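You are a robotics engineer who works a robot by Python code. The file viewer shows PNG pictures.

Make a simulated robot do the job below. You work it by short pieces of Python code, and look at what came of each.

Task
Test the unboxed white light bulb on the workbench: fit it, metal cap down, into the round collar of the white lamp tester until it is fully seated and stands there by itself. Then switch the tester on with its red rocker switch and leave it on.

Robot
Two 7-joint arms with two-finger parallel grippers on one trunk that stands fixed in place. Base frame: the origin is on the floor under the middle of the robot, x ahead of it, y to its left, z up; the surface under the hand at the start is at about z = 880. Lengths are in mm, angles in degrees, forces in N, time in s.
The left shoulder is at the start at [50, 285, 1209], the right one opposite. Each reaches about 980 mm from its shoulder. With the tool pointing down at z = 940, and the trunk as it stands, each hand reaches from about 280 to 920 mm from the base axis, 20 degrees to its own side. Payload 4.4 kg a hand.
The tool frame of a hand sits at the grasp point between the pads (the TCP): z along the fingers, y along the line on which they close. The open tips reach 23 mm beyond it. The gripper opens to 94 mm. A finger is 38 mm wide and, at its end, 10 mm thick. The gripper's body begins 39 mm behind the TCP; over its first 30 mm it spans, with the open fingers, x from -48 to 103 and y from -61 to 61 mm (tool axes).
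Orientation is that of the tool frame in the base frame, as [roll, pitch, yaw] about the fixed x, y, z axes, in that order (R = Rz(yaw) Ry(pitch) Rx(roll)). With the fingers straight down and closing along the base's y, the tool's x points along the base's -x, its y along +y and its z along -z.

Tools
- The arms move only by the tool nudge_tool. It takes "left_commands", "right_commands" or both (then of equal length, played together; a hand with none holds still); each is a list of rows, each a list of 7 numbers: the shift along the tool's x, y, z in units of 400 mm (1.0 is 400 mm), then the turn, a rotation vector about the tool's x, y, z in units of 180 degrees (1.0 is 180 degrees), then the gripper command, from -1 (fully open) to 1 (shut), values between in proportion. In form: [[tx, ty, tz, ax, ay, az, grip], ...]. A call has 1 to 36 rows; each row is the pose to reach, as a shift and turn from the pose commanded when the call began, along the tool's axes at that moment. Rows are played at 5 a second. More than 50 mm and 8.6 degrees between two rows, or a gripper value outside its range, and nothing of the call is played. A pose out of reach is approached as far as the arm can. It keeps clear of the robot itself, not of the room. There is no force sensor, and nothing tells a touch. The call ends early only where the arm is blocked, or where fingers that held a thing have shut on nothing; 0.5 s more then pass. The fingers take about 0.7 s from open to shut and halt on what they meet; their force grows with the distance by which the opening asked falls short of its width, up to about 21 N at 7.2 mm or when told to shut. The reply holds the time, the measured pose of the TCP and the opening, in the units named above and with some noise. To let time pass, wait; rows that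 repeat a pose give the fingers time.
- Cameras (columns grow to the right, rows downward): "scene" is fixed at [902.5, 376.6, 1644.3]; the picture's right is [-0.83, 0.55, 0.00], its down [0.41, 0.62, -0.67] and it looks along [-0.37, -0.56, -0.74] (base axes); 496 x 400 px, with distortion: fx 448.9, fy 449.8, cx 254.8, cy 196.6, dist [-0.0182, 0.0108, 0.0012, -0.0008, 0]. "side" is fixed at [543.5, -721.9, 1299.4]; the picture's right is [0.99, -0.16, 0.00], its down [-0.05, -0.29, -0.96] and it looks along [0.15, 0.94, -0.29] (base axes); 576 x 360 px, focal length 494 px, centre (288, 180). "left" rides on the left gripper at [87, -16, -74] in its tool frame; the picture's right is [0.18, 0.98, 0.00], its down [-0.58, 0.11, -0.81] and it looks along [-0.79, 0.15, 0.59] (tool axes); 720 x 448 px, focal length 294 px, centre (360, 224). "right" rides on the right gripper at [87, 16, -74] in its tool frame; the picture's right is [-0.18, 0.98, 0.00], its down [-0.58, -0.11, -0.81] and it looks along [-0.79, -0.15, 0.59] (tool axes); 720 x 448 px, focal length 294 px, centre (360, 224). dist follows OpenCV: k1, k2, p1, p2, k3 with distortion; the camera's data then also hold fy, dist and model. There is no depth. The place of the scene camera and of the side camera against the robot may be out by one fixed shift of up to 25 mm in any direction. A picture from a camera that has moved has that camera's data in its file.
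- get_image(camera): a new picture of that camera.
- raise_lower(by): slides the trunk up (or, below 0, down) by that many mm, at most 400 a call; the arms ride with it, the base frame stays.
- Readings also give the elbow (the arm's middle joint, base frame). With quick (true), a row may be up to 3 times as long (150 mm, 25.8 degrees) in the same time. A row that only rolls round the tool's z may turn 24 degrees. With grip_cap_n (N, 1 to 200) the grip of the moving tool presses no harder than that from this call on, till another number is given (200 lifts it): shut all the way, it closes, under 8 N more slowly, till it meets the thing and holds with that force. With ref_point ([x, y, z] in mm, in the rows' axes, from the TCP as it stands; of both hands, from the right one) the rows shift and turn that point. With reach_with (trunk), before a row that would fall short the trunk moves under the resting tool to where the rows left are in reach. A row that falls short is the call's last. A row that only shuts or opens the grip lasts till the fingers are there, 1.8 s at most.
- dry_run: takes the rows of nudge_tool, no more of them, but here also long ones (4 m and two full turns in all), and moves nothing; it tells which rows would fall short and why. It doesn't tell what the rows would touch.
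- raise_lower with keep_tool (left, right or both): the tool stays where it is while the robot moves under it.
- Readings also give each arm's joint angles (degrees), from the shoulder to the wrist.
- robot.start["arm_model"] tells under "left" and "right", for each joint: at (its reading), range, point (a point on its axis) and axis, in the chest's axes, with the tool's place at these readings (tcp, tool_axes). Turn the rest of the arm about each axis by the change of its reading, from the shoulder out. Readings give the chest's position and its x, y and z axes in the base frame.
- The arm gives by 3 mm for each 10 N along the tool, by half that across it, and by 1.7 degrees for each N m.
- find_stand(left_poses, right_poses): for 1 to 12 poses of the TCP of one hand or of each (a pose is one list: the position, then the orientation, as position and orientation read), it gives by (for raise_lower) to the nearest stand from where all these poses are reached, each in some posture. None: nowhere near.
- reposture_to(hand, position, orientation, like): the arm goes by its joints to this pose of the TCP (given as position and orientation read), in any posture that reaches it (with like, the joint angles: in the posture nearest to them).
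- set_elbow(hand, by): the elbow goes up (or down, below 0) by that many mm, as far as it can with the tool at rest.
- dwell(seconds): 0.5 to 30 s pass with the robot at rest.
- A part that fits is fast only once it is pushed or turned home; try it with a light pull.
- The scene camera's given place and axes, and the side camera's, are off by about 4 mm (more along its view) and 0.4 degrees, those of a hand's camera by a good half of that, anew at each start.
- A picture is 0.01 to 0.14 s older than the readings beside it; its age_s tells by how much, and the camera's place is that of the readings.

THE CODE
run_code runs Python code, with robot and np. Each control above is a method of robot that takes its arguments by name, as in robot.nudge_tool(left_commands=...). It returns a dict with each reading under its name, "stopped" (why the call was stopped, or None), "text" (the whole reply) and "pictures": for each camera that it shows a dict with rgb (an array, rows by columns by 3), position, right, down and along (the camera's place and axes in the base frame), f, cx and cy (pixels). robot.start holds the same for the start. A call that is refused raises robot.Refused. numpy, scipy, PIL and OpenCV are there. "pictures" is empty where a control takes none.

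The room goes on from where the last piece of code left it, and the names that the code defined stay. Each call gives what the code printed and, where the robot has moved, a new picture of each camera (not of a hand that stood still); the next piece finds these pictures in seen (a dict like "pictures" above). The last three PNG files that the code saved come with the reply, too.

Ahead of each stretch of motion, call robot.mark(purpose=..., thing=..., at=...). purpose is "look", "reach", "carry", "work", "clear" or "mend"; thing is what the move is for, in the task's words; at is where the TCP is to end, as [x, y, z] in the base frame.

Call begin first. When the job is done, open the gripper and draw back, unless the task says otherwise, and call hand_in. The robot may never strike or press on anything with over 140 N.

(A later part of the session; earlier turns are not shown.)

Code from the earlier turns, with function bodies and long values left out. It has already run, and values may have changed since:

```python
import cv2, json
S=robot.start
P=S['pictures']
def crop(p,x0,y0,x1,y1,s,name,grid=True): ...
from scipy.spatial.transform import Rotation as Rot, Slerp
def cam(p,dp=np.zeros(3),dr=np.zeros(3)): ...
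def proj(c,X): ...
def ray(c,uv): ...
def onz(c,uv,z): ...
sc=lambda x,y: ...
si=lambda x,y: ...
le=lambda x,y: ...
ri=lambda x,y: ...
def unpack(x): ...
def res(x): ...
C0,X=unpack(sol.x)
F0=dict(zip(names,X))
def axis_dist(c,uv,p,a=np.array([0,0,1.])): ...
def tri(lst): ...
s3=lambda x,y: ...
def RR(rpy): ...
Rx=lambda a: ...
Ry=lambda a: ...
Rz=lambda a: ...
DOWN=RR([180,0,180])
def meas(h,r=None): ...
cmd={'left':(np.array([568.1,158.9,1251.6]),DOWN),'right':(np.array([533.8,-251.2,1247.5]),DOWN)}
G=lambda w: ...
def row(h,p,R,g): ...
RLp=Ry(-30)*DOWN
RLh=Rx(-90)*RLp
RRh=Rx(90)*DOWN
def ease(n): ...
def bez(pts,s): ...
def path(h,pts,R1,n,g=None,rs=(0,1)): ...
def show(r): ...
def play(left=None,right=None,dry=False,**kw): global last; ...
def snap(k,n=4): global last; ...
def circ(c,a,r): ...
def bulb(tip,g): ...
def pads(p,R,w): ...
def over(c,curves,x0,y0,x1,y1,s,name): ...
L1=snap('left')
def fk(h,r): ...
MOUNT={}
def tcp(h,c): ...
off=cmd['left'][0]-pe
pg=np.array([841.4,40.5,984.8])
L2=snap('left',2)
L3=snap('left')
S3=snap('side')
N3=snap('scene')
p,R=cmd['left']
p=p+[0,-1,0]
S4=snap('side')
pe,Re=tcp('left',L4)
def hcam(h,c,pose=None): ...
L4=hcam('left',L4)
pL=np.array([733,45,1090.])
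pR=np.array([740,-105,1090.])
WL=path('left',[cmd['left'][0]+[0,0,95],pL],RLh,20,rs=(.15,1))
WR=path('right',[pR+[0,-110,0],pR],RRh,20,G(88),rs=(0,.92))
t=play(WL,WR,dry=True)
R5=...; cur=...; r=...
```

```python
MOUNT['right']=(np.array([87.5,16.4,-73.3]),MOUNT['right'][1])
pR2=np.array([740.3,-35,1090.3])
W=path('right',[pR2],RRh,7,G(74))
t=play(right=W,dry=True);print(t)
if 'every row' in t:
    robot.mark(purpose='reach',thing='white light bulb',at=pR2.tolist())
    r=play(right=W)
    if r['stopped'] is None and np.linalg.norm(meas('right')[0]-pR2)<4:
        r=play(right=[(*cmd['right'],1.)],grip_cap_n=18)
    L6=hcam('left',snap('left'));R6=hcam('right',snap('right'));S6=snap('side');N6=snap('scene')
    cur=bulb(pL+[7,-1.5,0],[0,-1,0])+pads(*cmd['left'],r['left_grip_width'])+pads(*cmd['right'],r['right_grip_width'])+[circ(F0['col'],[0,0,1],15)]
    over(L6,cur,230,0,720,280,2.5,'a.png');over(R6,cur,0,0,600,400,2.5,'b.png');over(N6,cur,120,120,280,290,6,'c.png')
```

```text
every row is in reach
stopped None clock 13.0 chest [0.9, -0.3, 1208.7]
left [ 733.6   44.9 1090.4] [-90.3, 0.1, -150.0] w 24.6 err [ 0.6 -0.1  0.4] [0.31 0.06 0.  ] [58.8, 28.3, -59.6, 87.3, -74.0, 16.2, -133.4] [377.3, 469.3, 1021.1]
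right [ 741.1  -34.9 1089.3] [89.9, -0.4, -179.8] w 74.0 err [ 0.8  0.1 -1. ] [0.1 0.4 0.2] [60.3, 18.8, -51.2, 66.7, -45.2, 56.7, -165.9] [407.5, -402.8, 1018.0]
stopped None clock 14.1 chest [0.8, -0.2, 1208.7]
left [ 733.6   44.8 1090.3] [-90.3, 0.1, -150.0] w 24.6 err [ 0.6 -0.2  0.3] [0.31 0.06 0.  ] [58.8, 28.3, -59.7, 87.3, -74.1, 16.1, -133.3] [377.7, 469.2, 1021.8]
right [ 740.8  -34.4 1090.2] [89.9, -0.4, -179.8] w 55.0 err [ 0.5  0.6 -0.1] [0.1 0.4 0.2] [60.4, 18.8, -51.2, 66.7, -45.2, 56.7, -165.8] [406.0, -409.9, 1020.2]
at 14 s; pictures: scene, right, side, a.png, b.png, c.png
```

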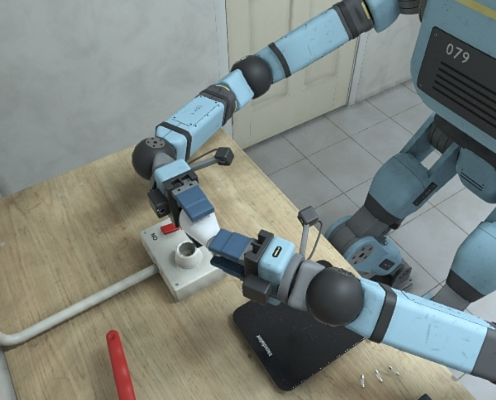

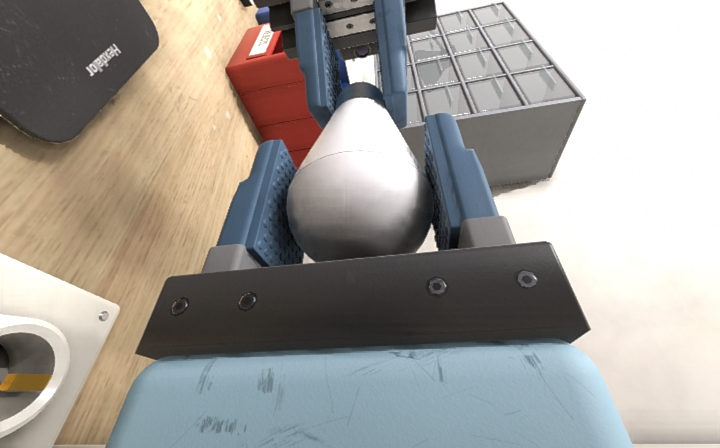

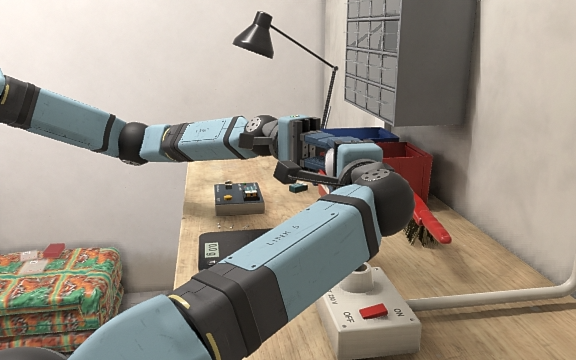

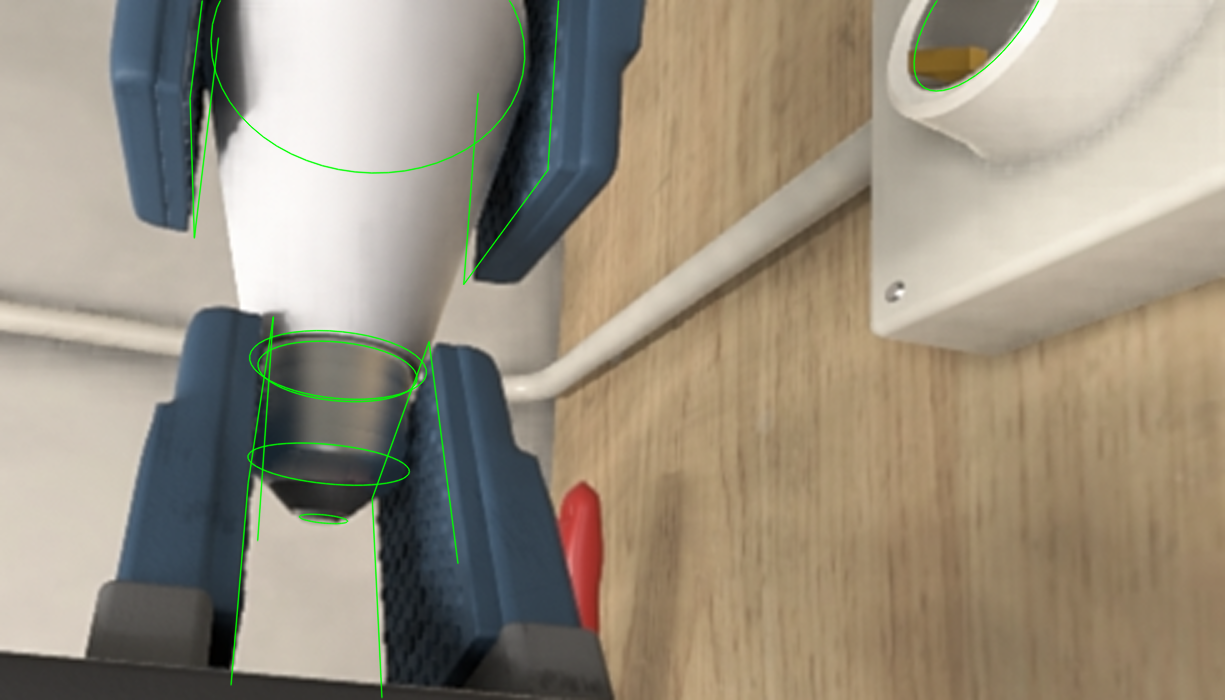

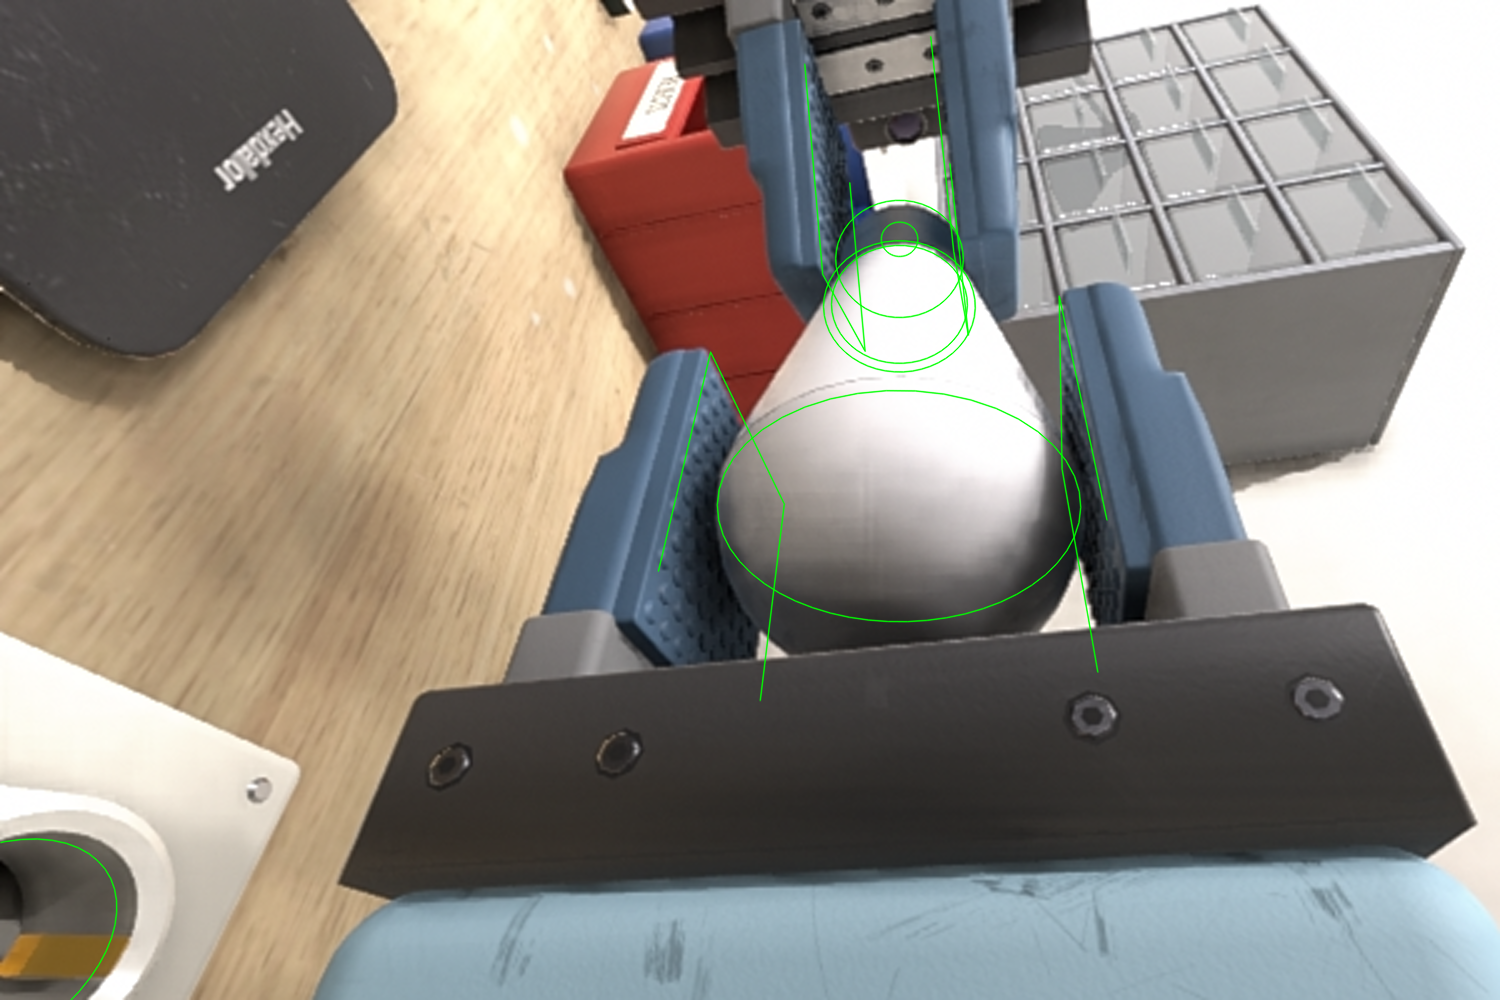

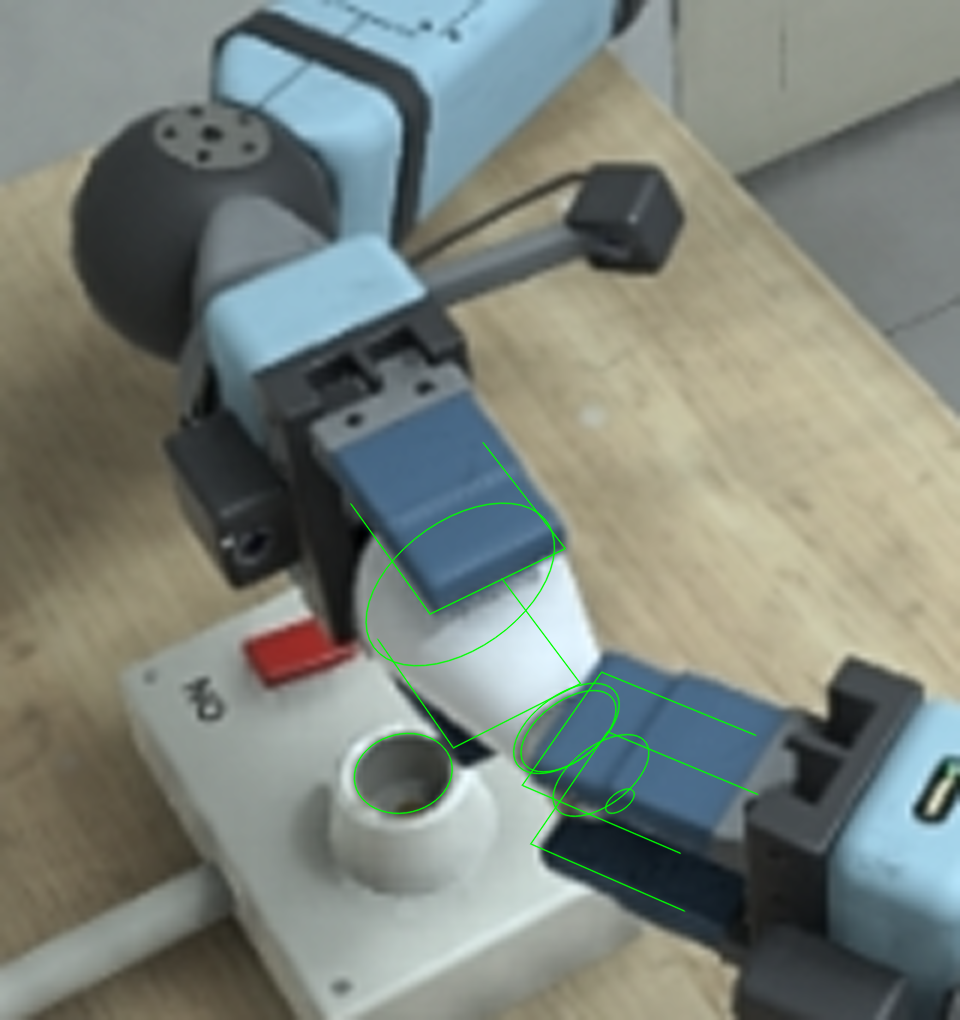

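```python
pLr=np.array([575,140,1100.]); hov=np.array([748,-90,1046.])
robot.mark(purpose='clear',thing='white light bulb',at=pLr.tolist())
r=play(left=[(*cmd['left'],G(75))])
if r['right_grip_width']>52:
    WL=path('left',[pL-RLh.apply([0,0,90]),pLr],RLh,12,-1.)
    WR=[(*cmd['right'],1.)]*4+path('right',[np.array([745,-75,1090.]),hov],DOWN,18)
    WL+= [WL[-1]]*(len(WR)-len(WL))
    t=play(WL,WR,dry=True);print(t)
    if 'every row' in t:
        robot.mark(purpose='carry',thing='white light bulb',at=hov.tolist())
        r=play(WL,WR)
def views():
    return hcam('left',snap('left')),hcam('right',snap('right')),snap('side'),snap('scene')
L7,R7,S7,N7=views()
cur=bulb(cmd['right'][0]+[0,0,-78.5],[0,0,1])+[circ(F0['col'],[0,0,1],15)]
u,v=proj(L7,[748,-90,985]).astype(int);print(u,v)
over(L7,cur,max(u-90,0),max(v-60,0),min(u+90,720),v+60,7,'a.png');over(R7,cur,260,0,460,280,4,'b.png');over(S7,cur,315,170,405,300,9,'c.png')
```

```text
stopped None clock 15.1 chest [0.8, -0.2, 1208.7]
left [ 733.7   44.9 1090.4] [-90.3, 0.1, -150.0] w 74.4 err [ 0.7 -0.1  0.4] [0.31 0.06 0.  ] [58.8, 28.3, -59.7, 87.3, -74.1, 16.1, -133.3] [377.7, 469.2, 1021.8]
right [ 740.8  -34.3 1090.1] [90.0, -0.4, -179.8] w 55.0 err [ 0.5  0.7 -0.2] [-0.   0.4  0.2] [60.4, 18.8, -51.2, 66.7, -45.2, 56.7, -165.8] [406.0, -409.9, 1020.2]
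every row is in reach
stopped None clock 19.9 chest [0.7, 0.2, 1208.0]
left [ 575.5  139.  1098.7] [-90.2, 0.1, -150.0] w 93.5 err [ 0.5 -1.  -1.3] [0.22 0.01 0.  ] [71.3, 55.9, -84.3, 117.9, -75.2, -4.2, -118.7] [288.1, 621.0, 1133.0]
right [ 749.4  -90.8 1045.4] [-179.9, 0.2, 179.9] w 55.0 err [ 1.4 -0.8 -0.6] [-0.1 -0.2 -0.1] [92.1, 14.5, -94.2, 61.8, -86.6, 87.6, -132.7] [463.7, -371.9, 1222.7]
456 41
at 20 s; pictures: scene, right, left, side, a.png, b.png, c.png
```

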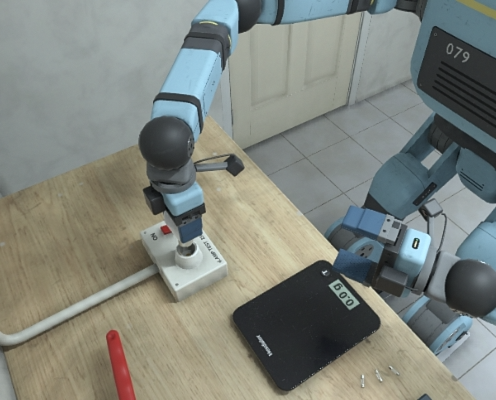

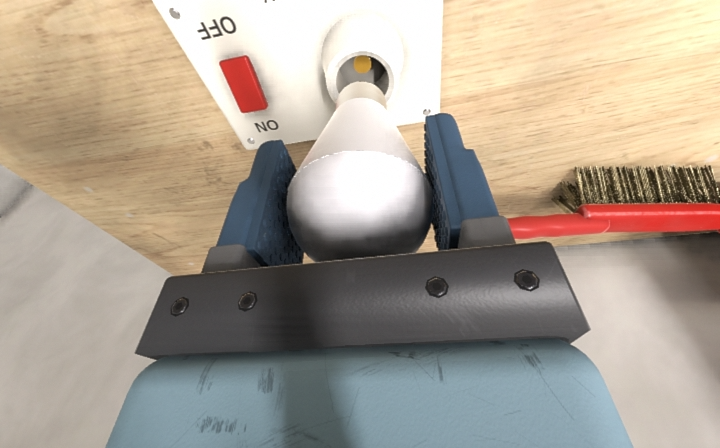

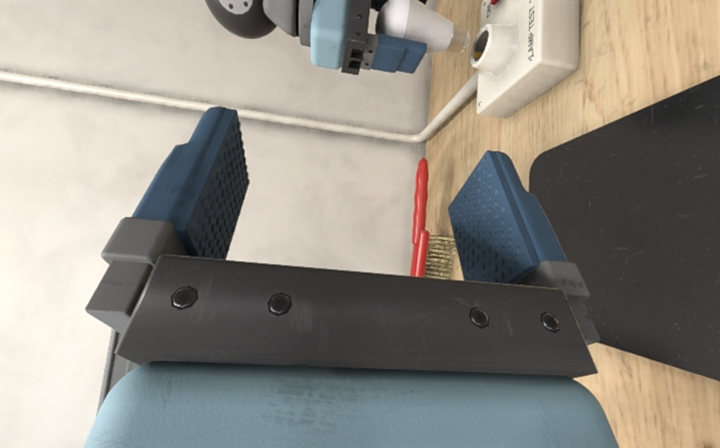

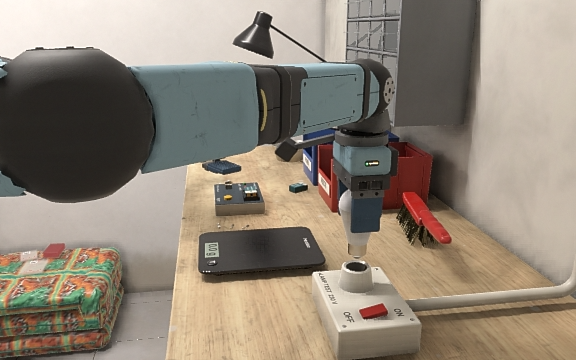

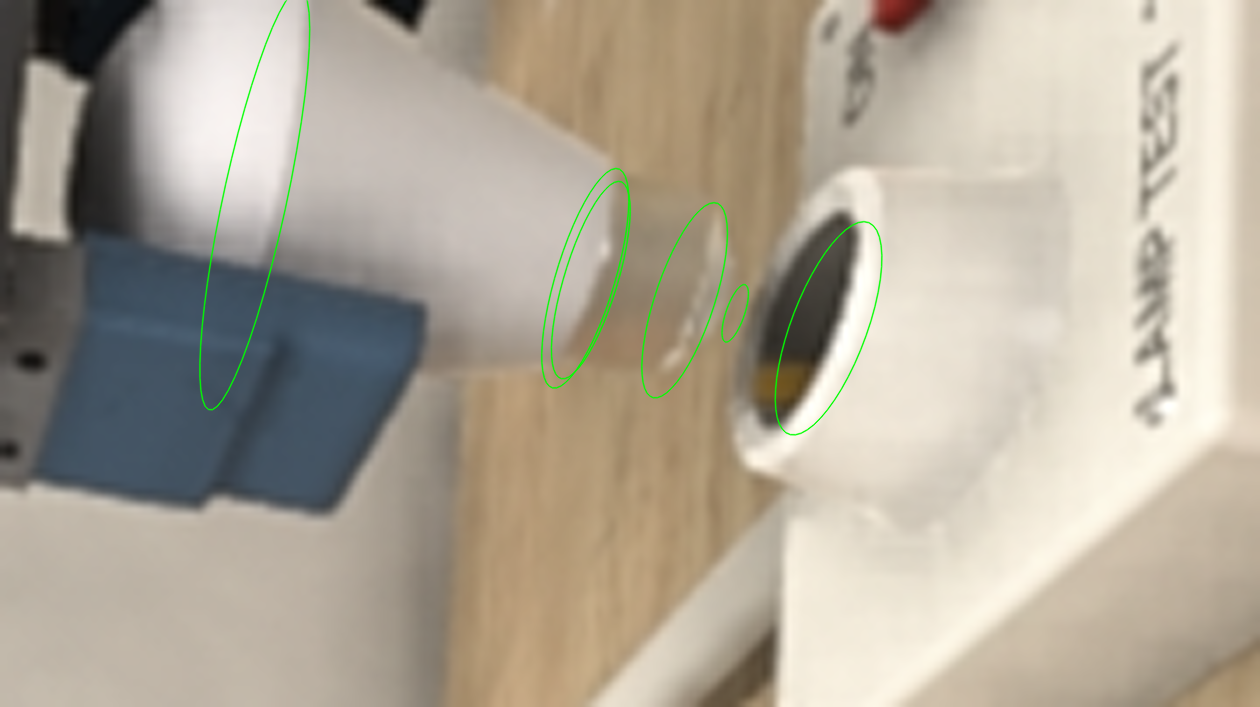

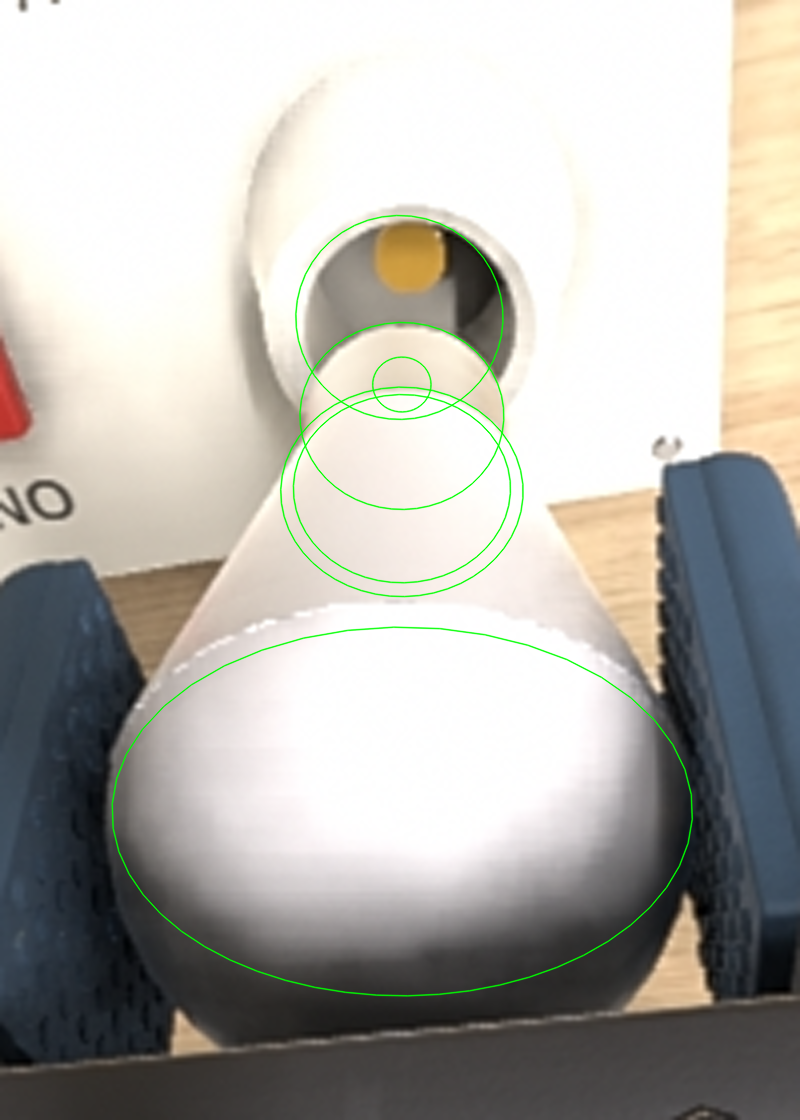

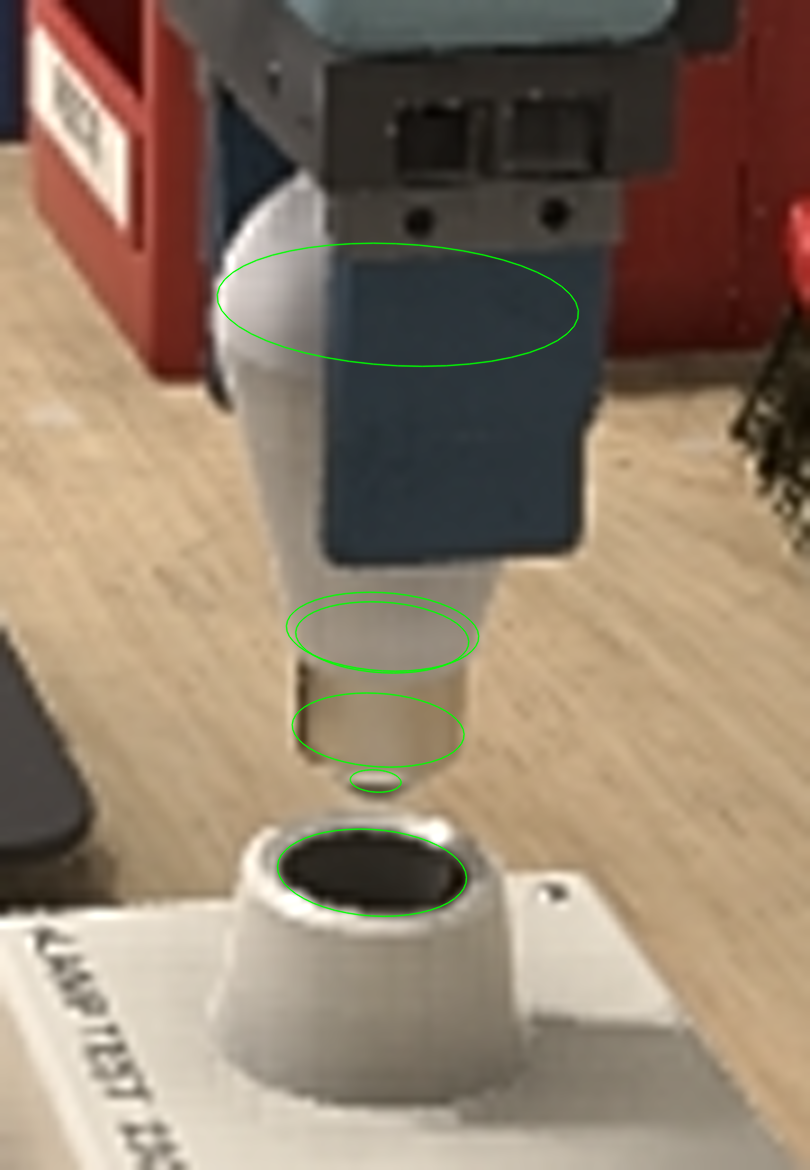

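```python
print(axis_dist(R7,(410/4+260,258/4),np.array([748.2,-88.8,0])))
print(axis_dist(R7,(411/4+260,322/4),np.array([748.2,-88.8,0])))
R5=hcam('right',R5,(pR,RRh))
print(tri([(R7,(411/4+260,322/4)),(R5,(252/2.5,562/2.5))]))
print(tri([(R7,(410/4+260,258/4)),(R5,(175/2.5,572/2.5))]))
crop(R5,50,175,150,275,9,'a.png');crop(R7,200,0,450,160,5,'b.png')
```

```text
(-0.1, 931.8)
(-0.1, 950.9)
(array([748.48, -88.72, 951.13]), [[0.0, 0.6], [-0.7, -0.4]])
(array([748.47, -88.78, 932.05]), [[0.0, 0.6], [-0.7, -0.4]])
at 20 s; pictures: a.png, b.png
```

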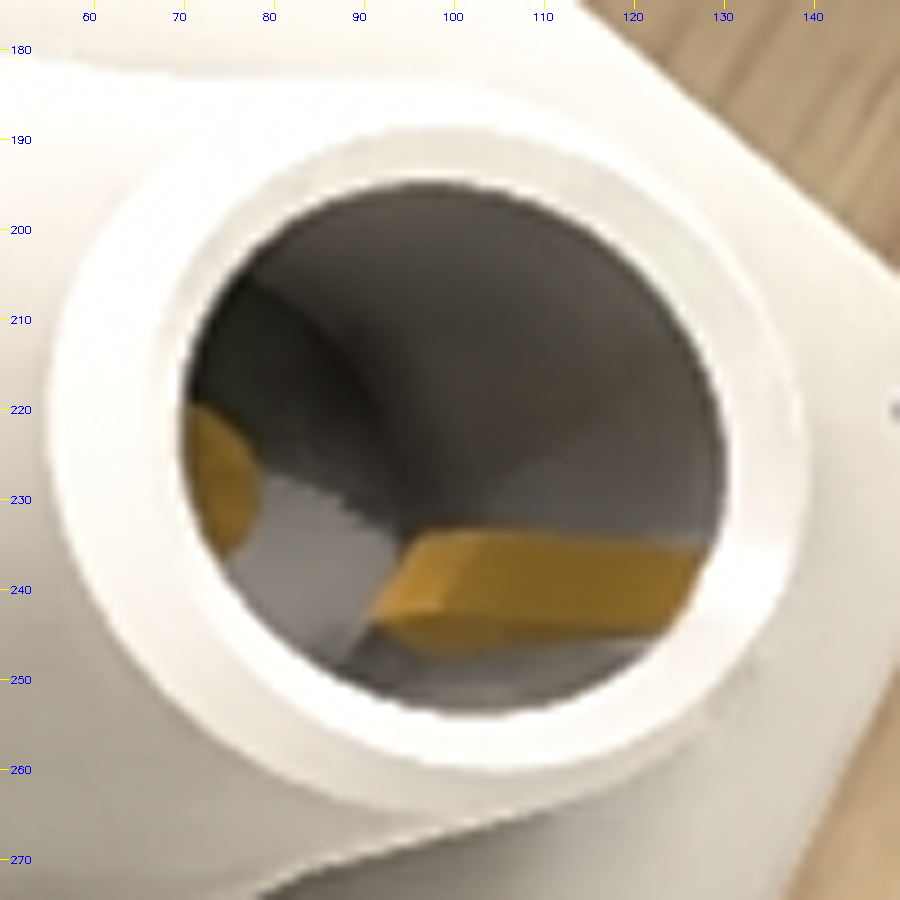

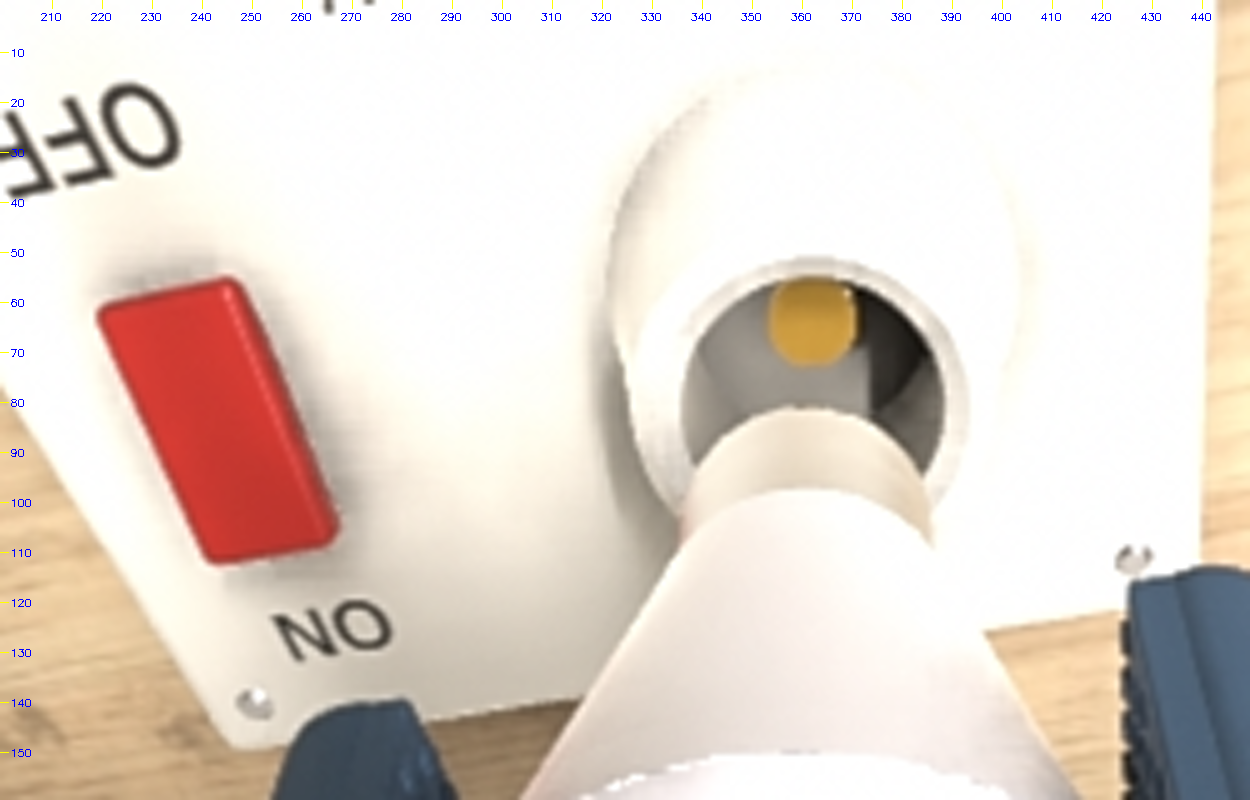

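```python
seat=np.array([748.2,-88.8,1006.])
robot.mark(purpose='work',thing='white light bulb into the collar of the lamp tester',at=seat.tolist())
r=play(right=path('right',[seat+[0,0,28],seat+[0,0,10],seat],DOWN,11))
L8,R8,S8,N8=views()
def rep(L,R,Sd):
    cur=bulb(cmd['right'][0]+[0,0,-78.5],[0,0,1])[2:]
    over(L,[],370,0,550,100,7,'a.png');over(R,cur,260,20,460,280,4,'b.png');over(Sd,cur,315,170,405,300,9,'c.png')
rep(L8,R8,S8)
```

```text
stopped None clock 22.4 chest [-1.1, -0.9, 1208.7]
left [ 575.2  138.9 1098.9] [-90.2, 0.1, -150.0] w 93.5 err [ 0.2 -1.1 -1.1] [0.22 0.01 0.  ] [71.5, 55.9, -84.5, 117.9, -75.1, -4.2, -118.7] [289.3, 620.5, 1131.6]
right [ 748.1  -89.8 1006.8] [-179.9, 0.3, 179.8] w 55.0 err [-0.1 -1.   0.8] [-0.1 -0.3 -0.2] [90.1, 14.1, -96.5, 61.4, -87.0, 84.2, -132.7] [461.8, -368.0, 1202.8]
at 22 s; pictures: scene, right, side, a.png, b.png, c.png
```

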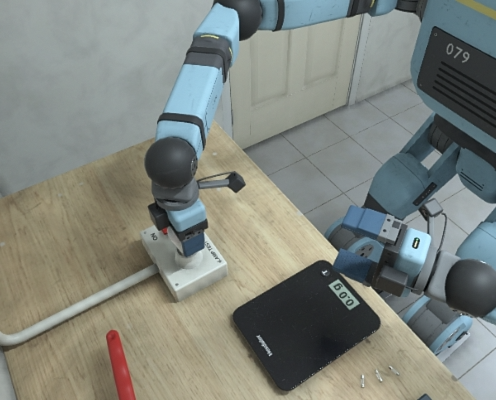

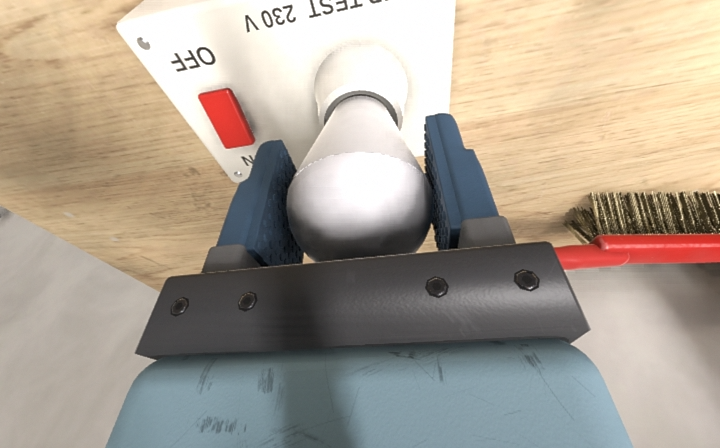

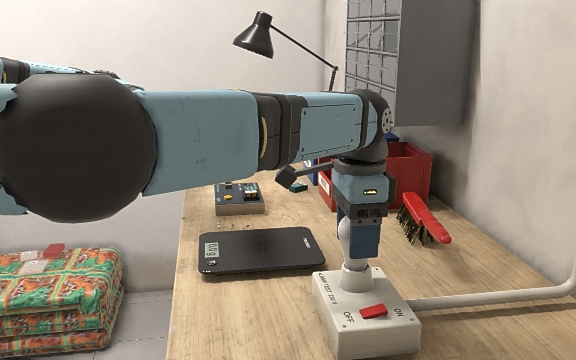

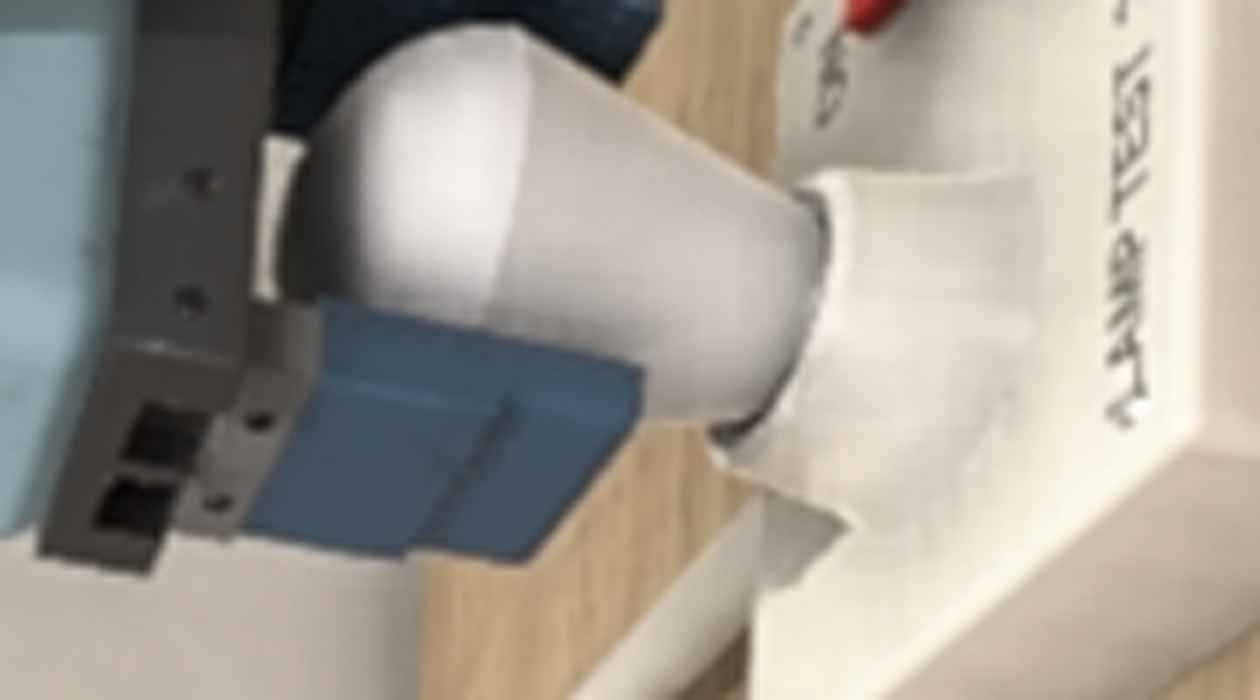

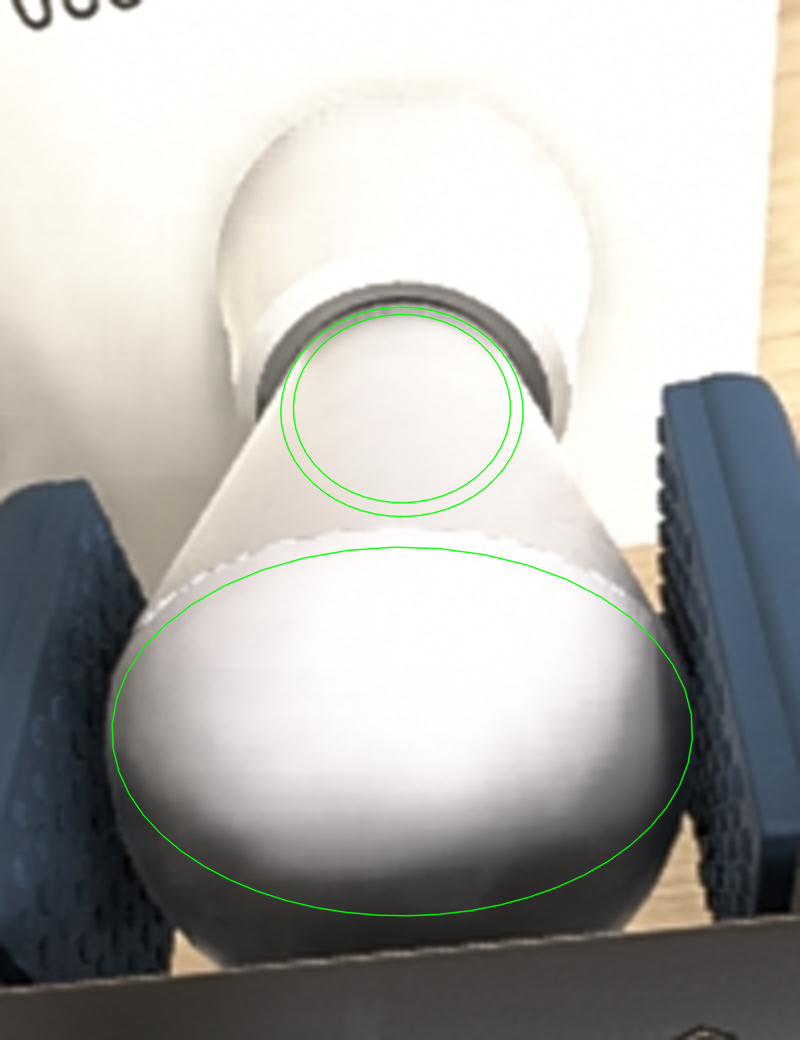

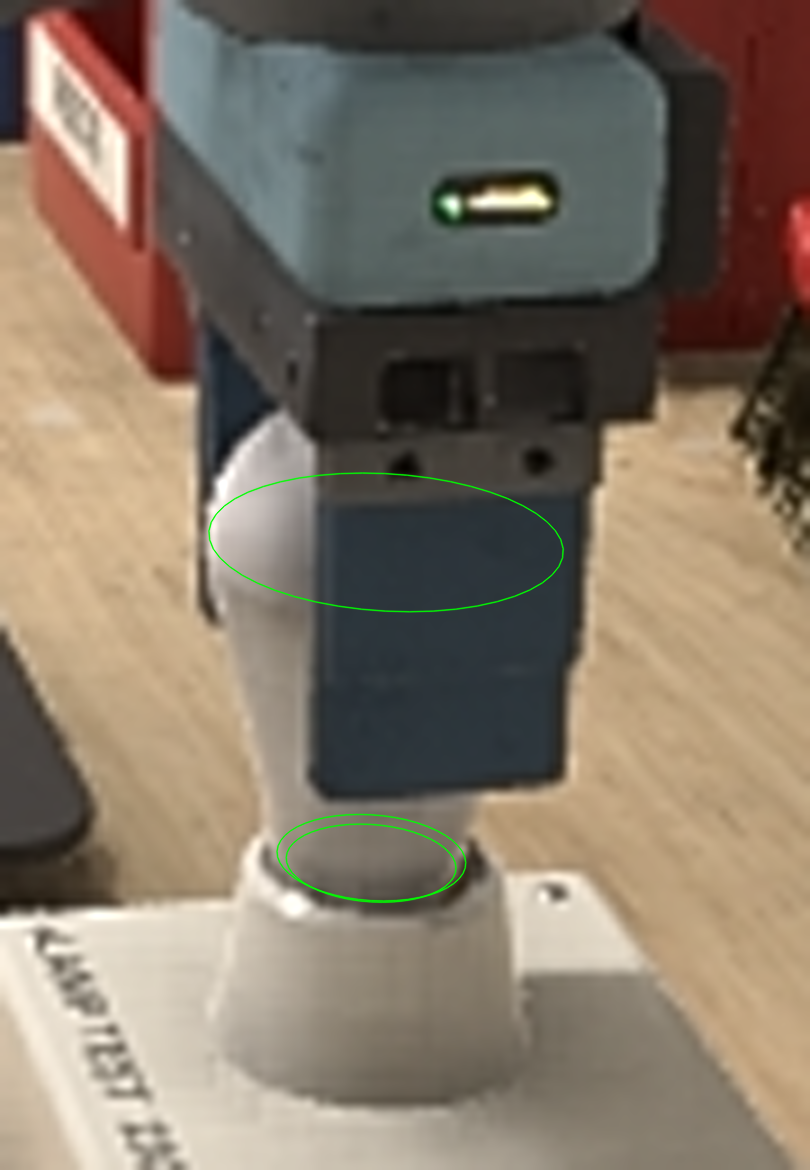

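```python
def shift(a,b,x0,y0,x1,y1):
    A=cv2.cvtColor(a['rgb'],cv2.COLOR_RGB2GRAY).astype(np.float32);B=cv2.cvtColor(b['rgb'],cv2.COLOR_RGB2GRAY).astype(np.float32)
    m=cv2.matchTemplate(B,A[y0:y1,x0:x1],cv2.TM_CCOEFF_NORMED);_,_,_,loc=cv2.minMaxLoc(m)
    M=np.array([[1,0,loc[0]],[0,1,loc[1]]],np.float32)
    cc,M=cv2.findTransformECC(A[y0:y1,x0:x1],B,M,cv2.MOTION_TRANSLATION,(3,100,1e-5),None,1)
    return np.round(M[:,2]-[x0,y0],2),round(cc,3)
print('hand, hover->in',shift(S8,S7,350,203,382,226),proj(S7,[748,-125,1076])-proj(S7,[748.2,-123.8,1036]))
print('bulb in hand',shift(R8,R7,320,140,400,170))
r=play(right=path('right',[seat+[0,0,-5]],DOWN,4))
L9,R9,S9,N9=views()
print('hand',shift(S8,S9,350,203,382,226),'bulb in hand',shift(R8,R9,320,140,400,170),'bulb left',shift(L8,L9,415,5,470,42),proj(L8,[748,-89,1005])-proj(L8,[748,-89,1006]))
rep(L9,R9,S9)
```

```text
hand, hover->in (array([  1.72, -27.99]), 0.799) [  1.56 -28.25]
bulb in hand (array([-1.29, -1.83]), 0.965)
stopped None clock 23.5 chest [-0.4, -0.2, 1208.6]
left [ 574.3  138.4 1098.7] [-90.1, 0.2, -149.9] w 93.5 err [-0.7 -1.6 -1.3] [ 0.19 -0.12  0.1 ] [71.4, 55.9, -84.5, 117.9, -75.1, -4.2, -118.7] [289.3, 620.5, 1131.6]
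right [ 748.5  -89.5 1006.6] [-179.9, 0.3, 179.8] w 55.0 err [ 0.3 -0.7  5.6] [-0.1 -0.3 -0.2] [90.0, 13.9, -96.6, 60.9, -87.1, 84.3, -132.9] [460.0, -363.2, 1203.8]
hand (array([ 0.02, -0.07]), 0.964) bulb in hand (array([-0.22,  0.05]), 0.969) bulb left (array([0.22, 1.3 ]), 0.998) [0.85 0.18]
at 24 s; pictures: scene, side, a.png, b.png, c.png
```

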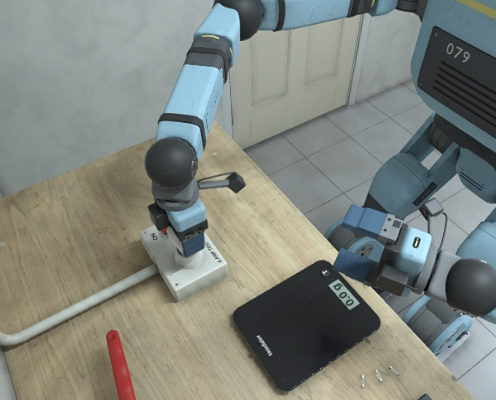

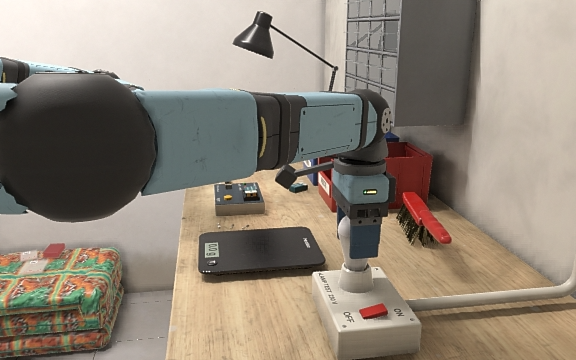

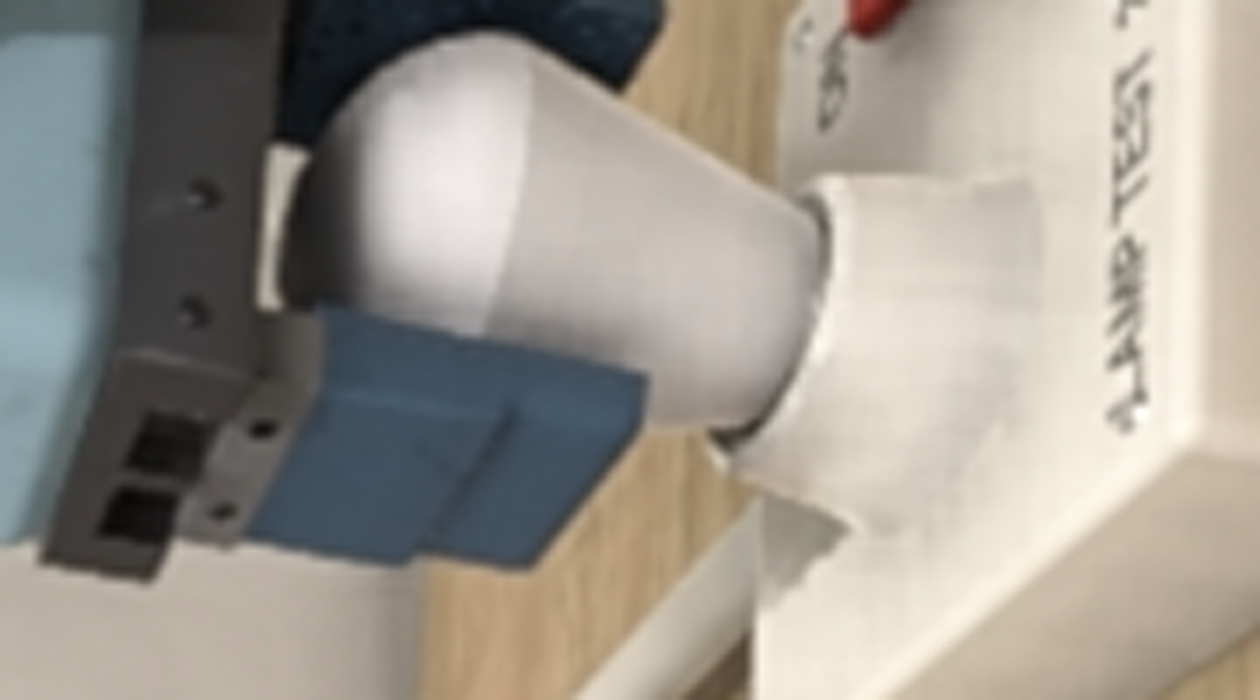

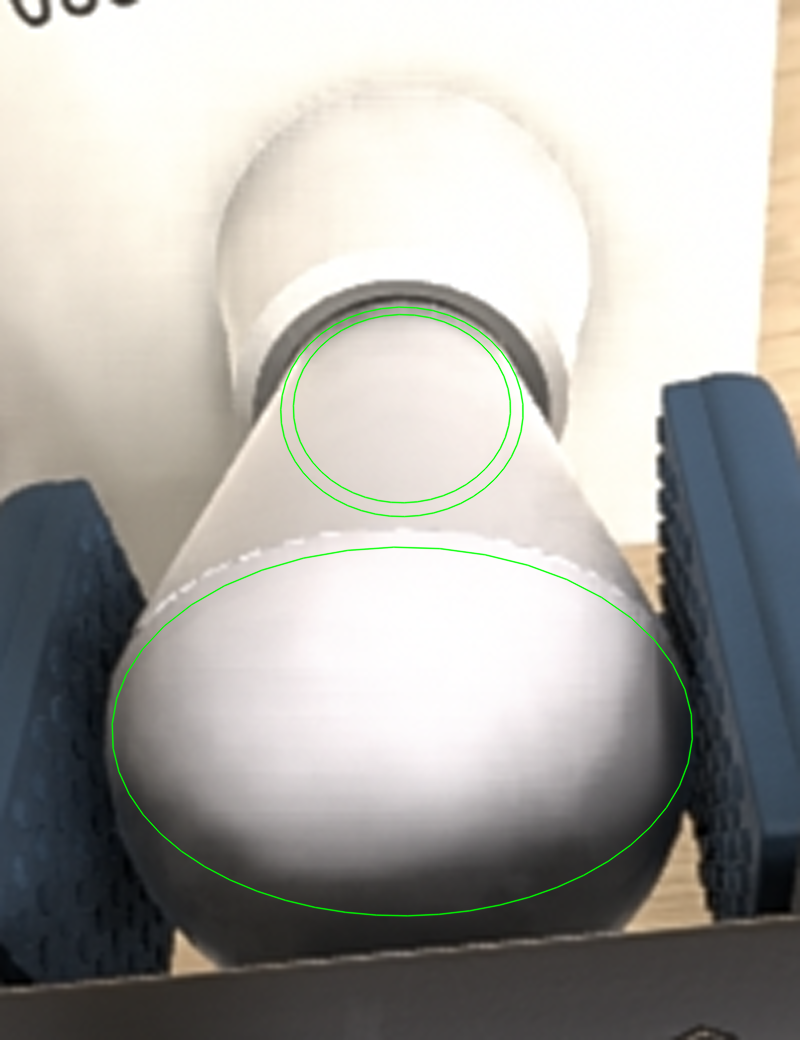

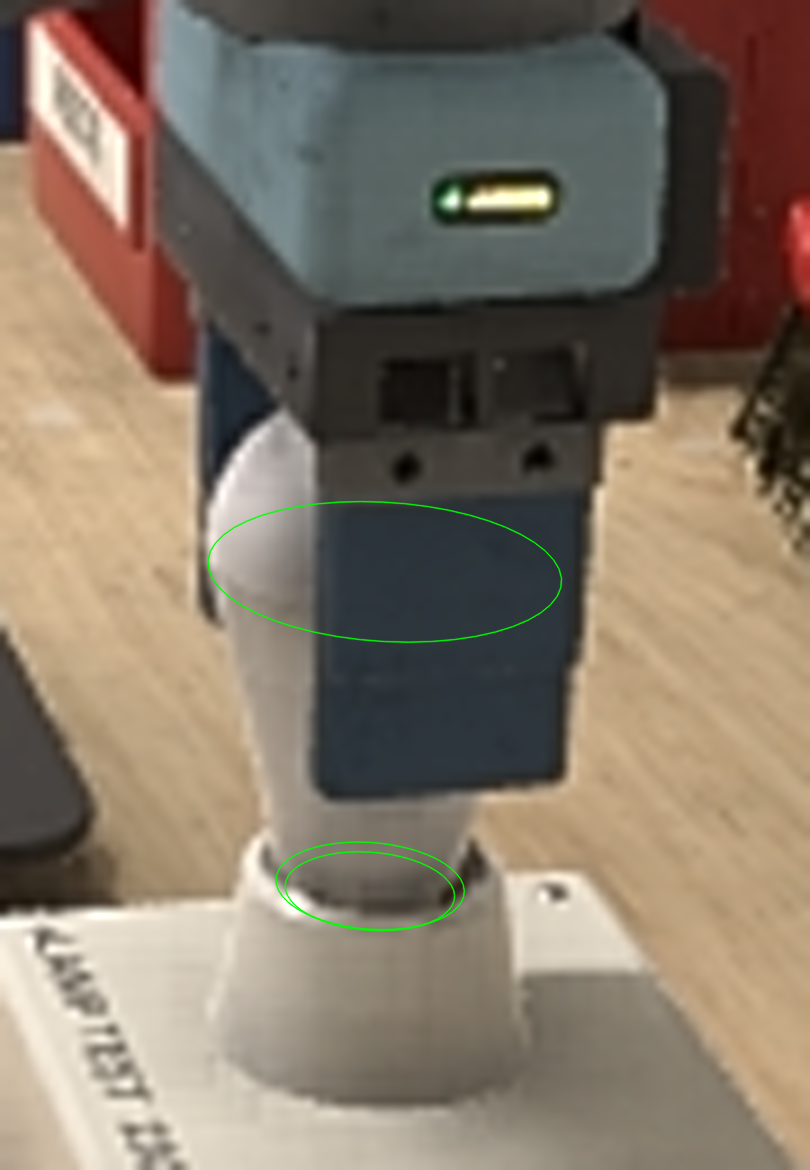

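```python
cc=np.array([748.4,-88.75,0])
R5b=dict(R5,cx=R5['cx']+.7,cy=R5['cy']+.4);R7b=dict(R7,cy=R7['cy']-.3)
cur=[circ(cc+[0,0,z],[0,0,1],15) for z in(951.1,929,923)]+[circ(cc+[0,0,953.5],[0,0,1],17.5),circ(cc+[0,0,930],[0,0,1],5.3)]
over(R5b,cur,50,175,150,275,9,'a.png');over(R7b,cur,315,35,410,120,10,'b.png')
# seam of the bulb: height when standing on the bench, and now
for nm,c,pts,p in (('stand',C0['side'],[(530/14+355,838/14+200)],np.array([848.4,40.5])),('now',S9,[(300/9+315,600/9+170)],cc[:2])):
    for uv in pts:
        d=ray(c,uv);o=c['o'][:2]-p;a=d[:2]@d[:2];b=2*o@d[:2];t=(-b-np.sqrt(b*b-4*a*(o@o-27.8**2)))/(2*a);print(nm,c['o']+t*d)
crop(L9,400,0,520,90,9,'c.png')
```

```text
stand [845.23  12.88 904.05]
now [ 728.81 -108.48 1008.25]
at 24 s; pictures: a.png, b.png, c.png
```

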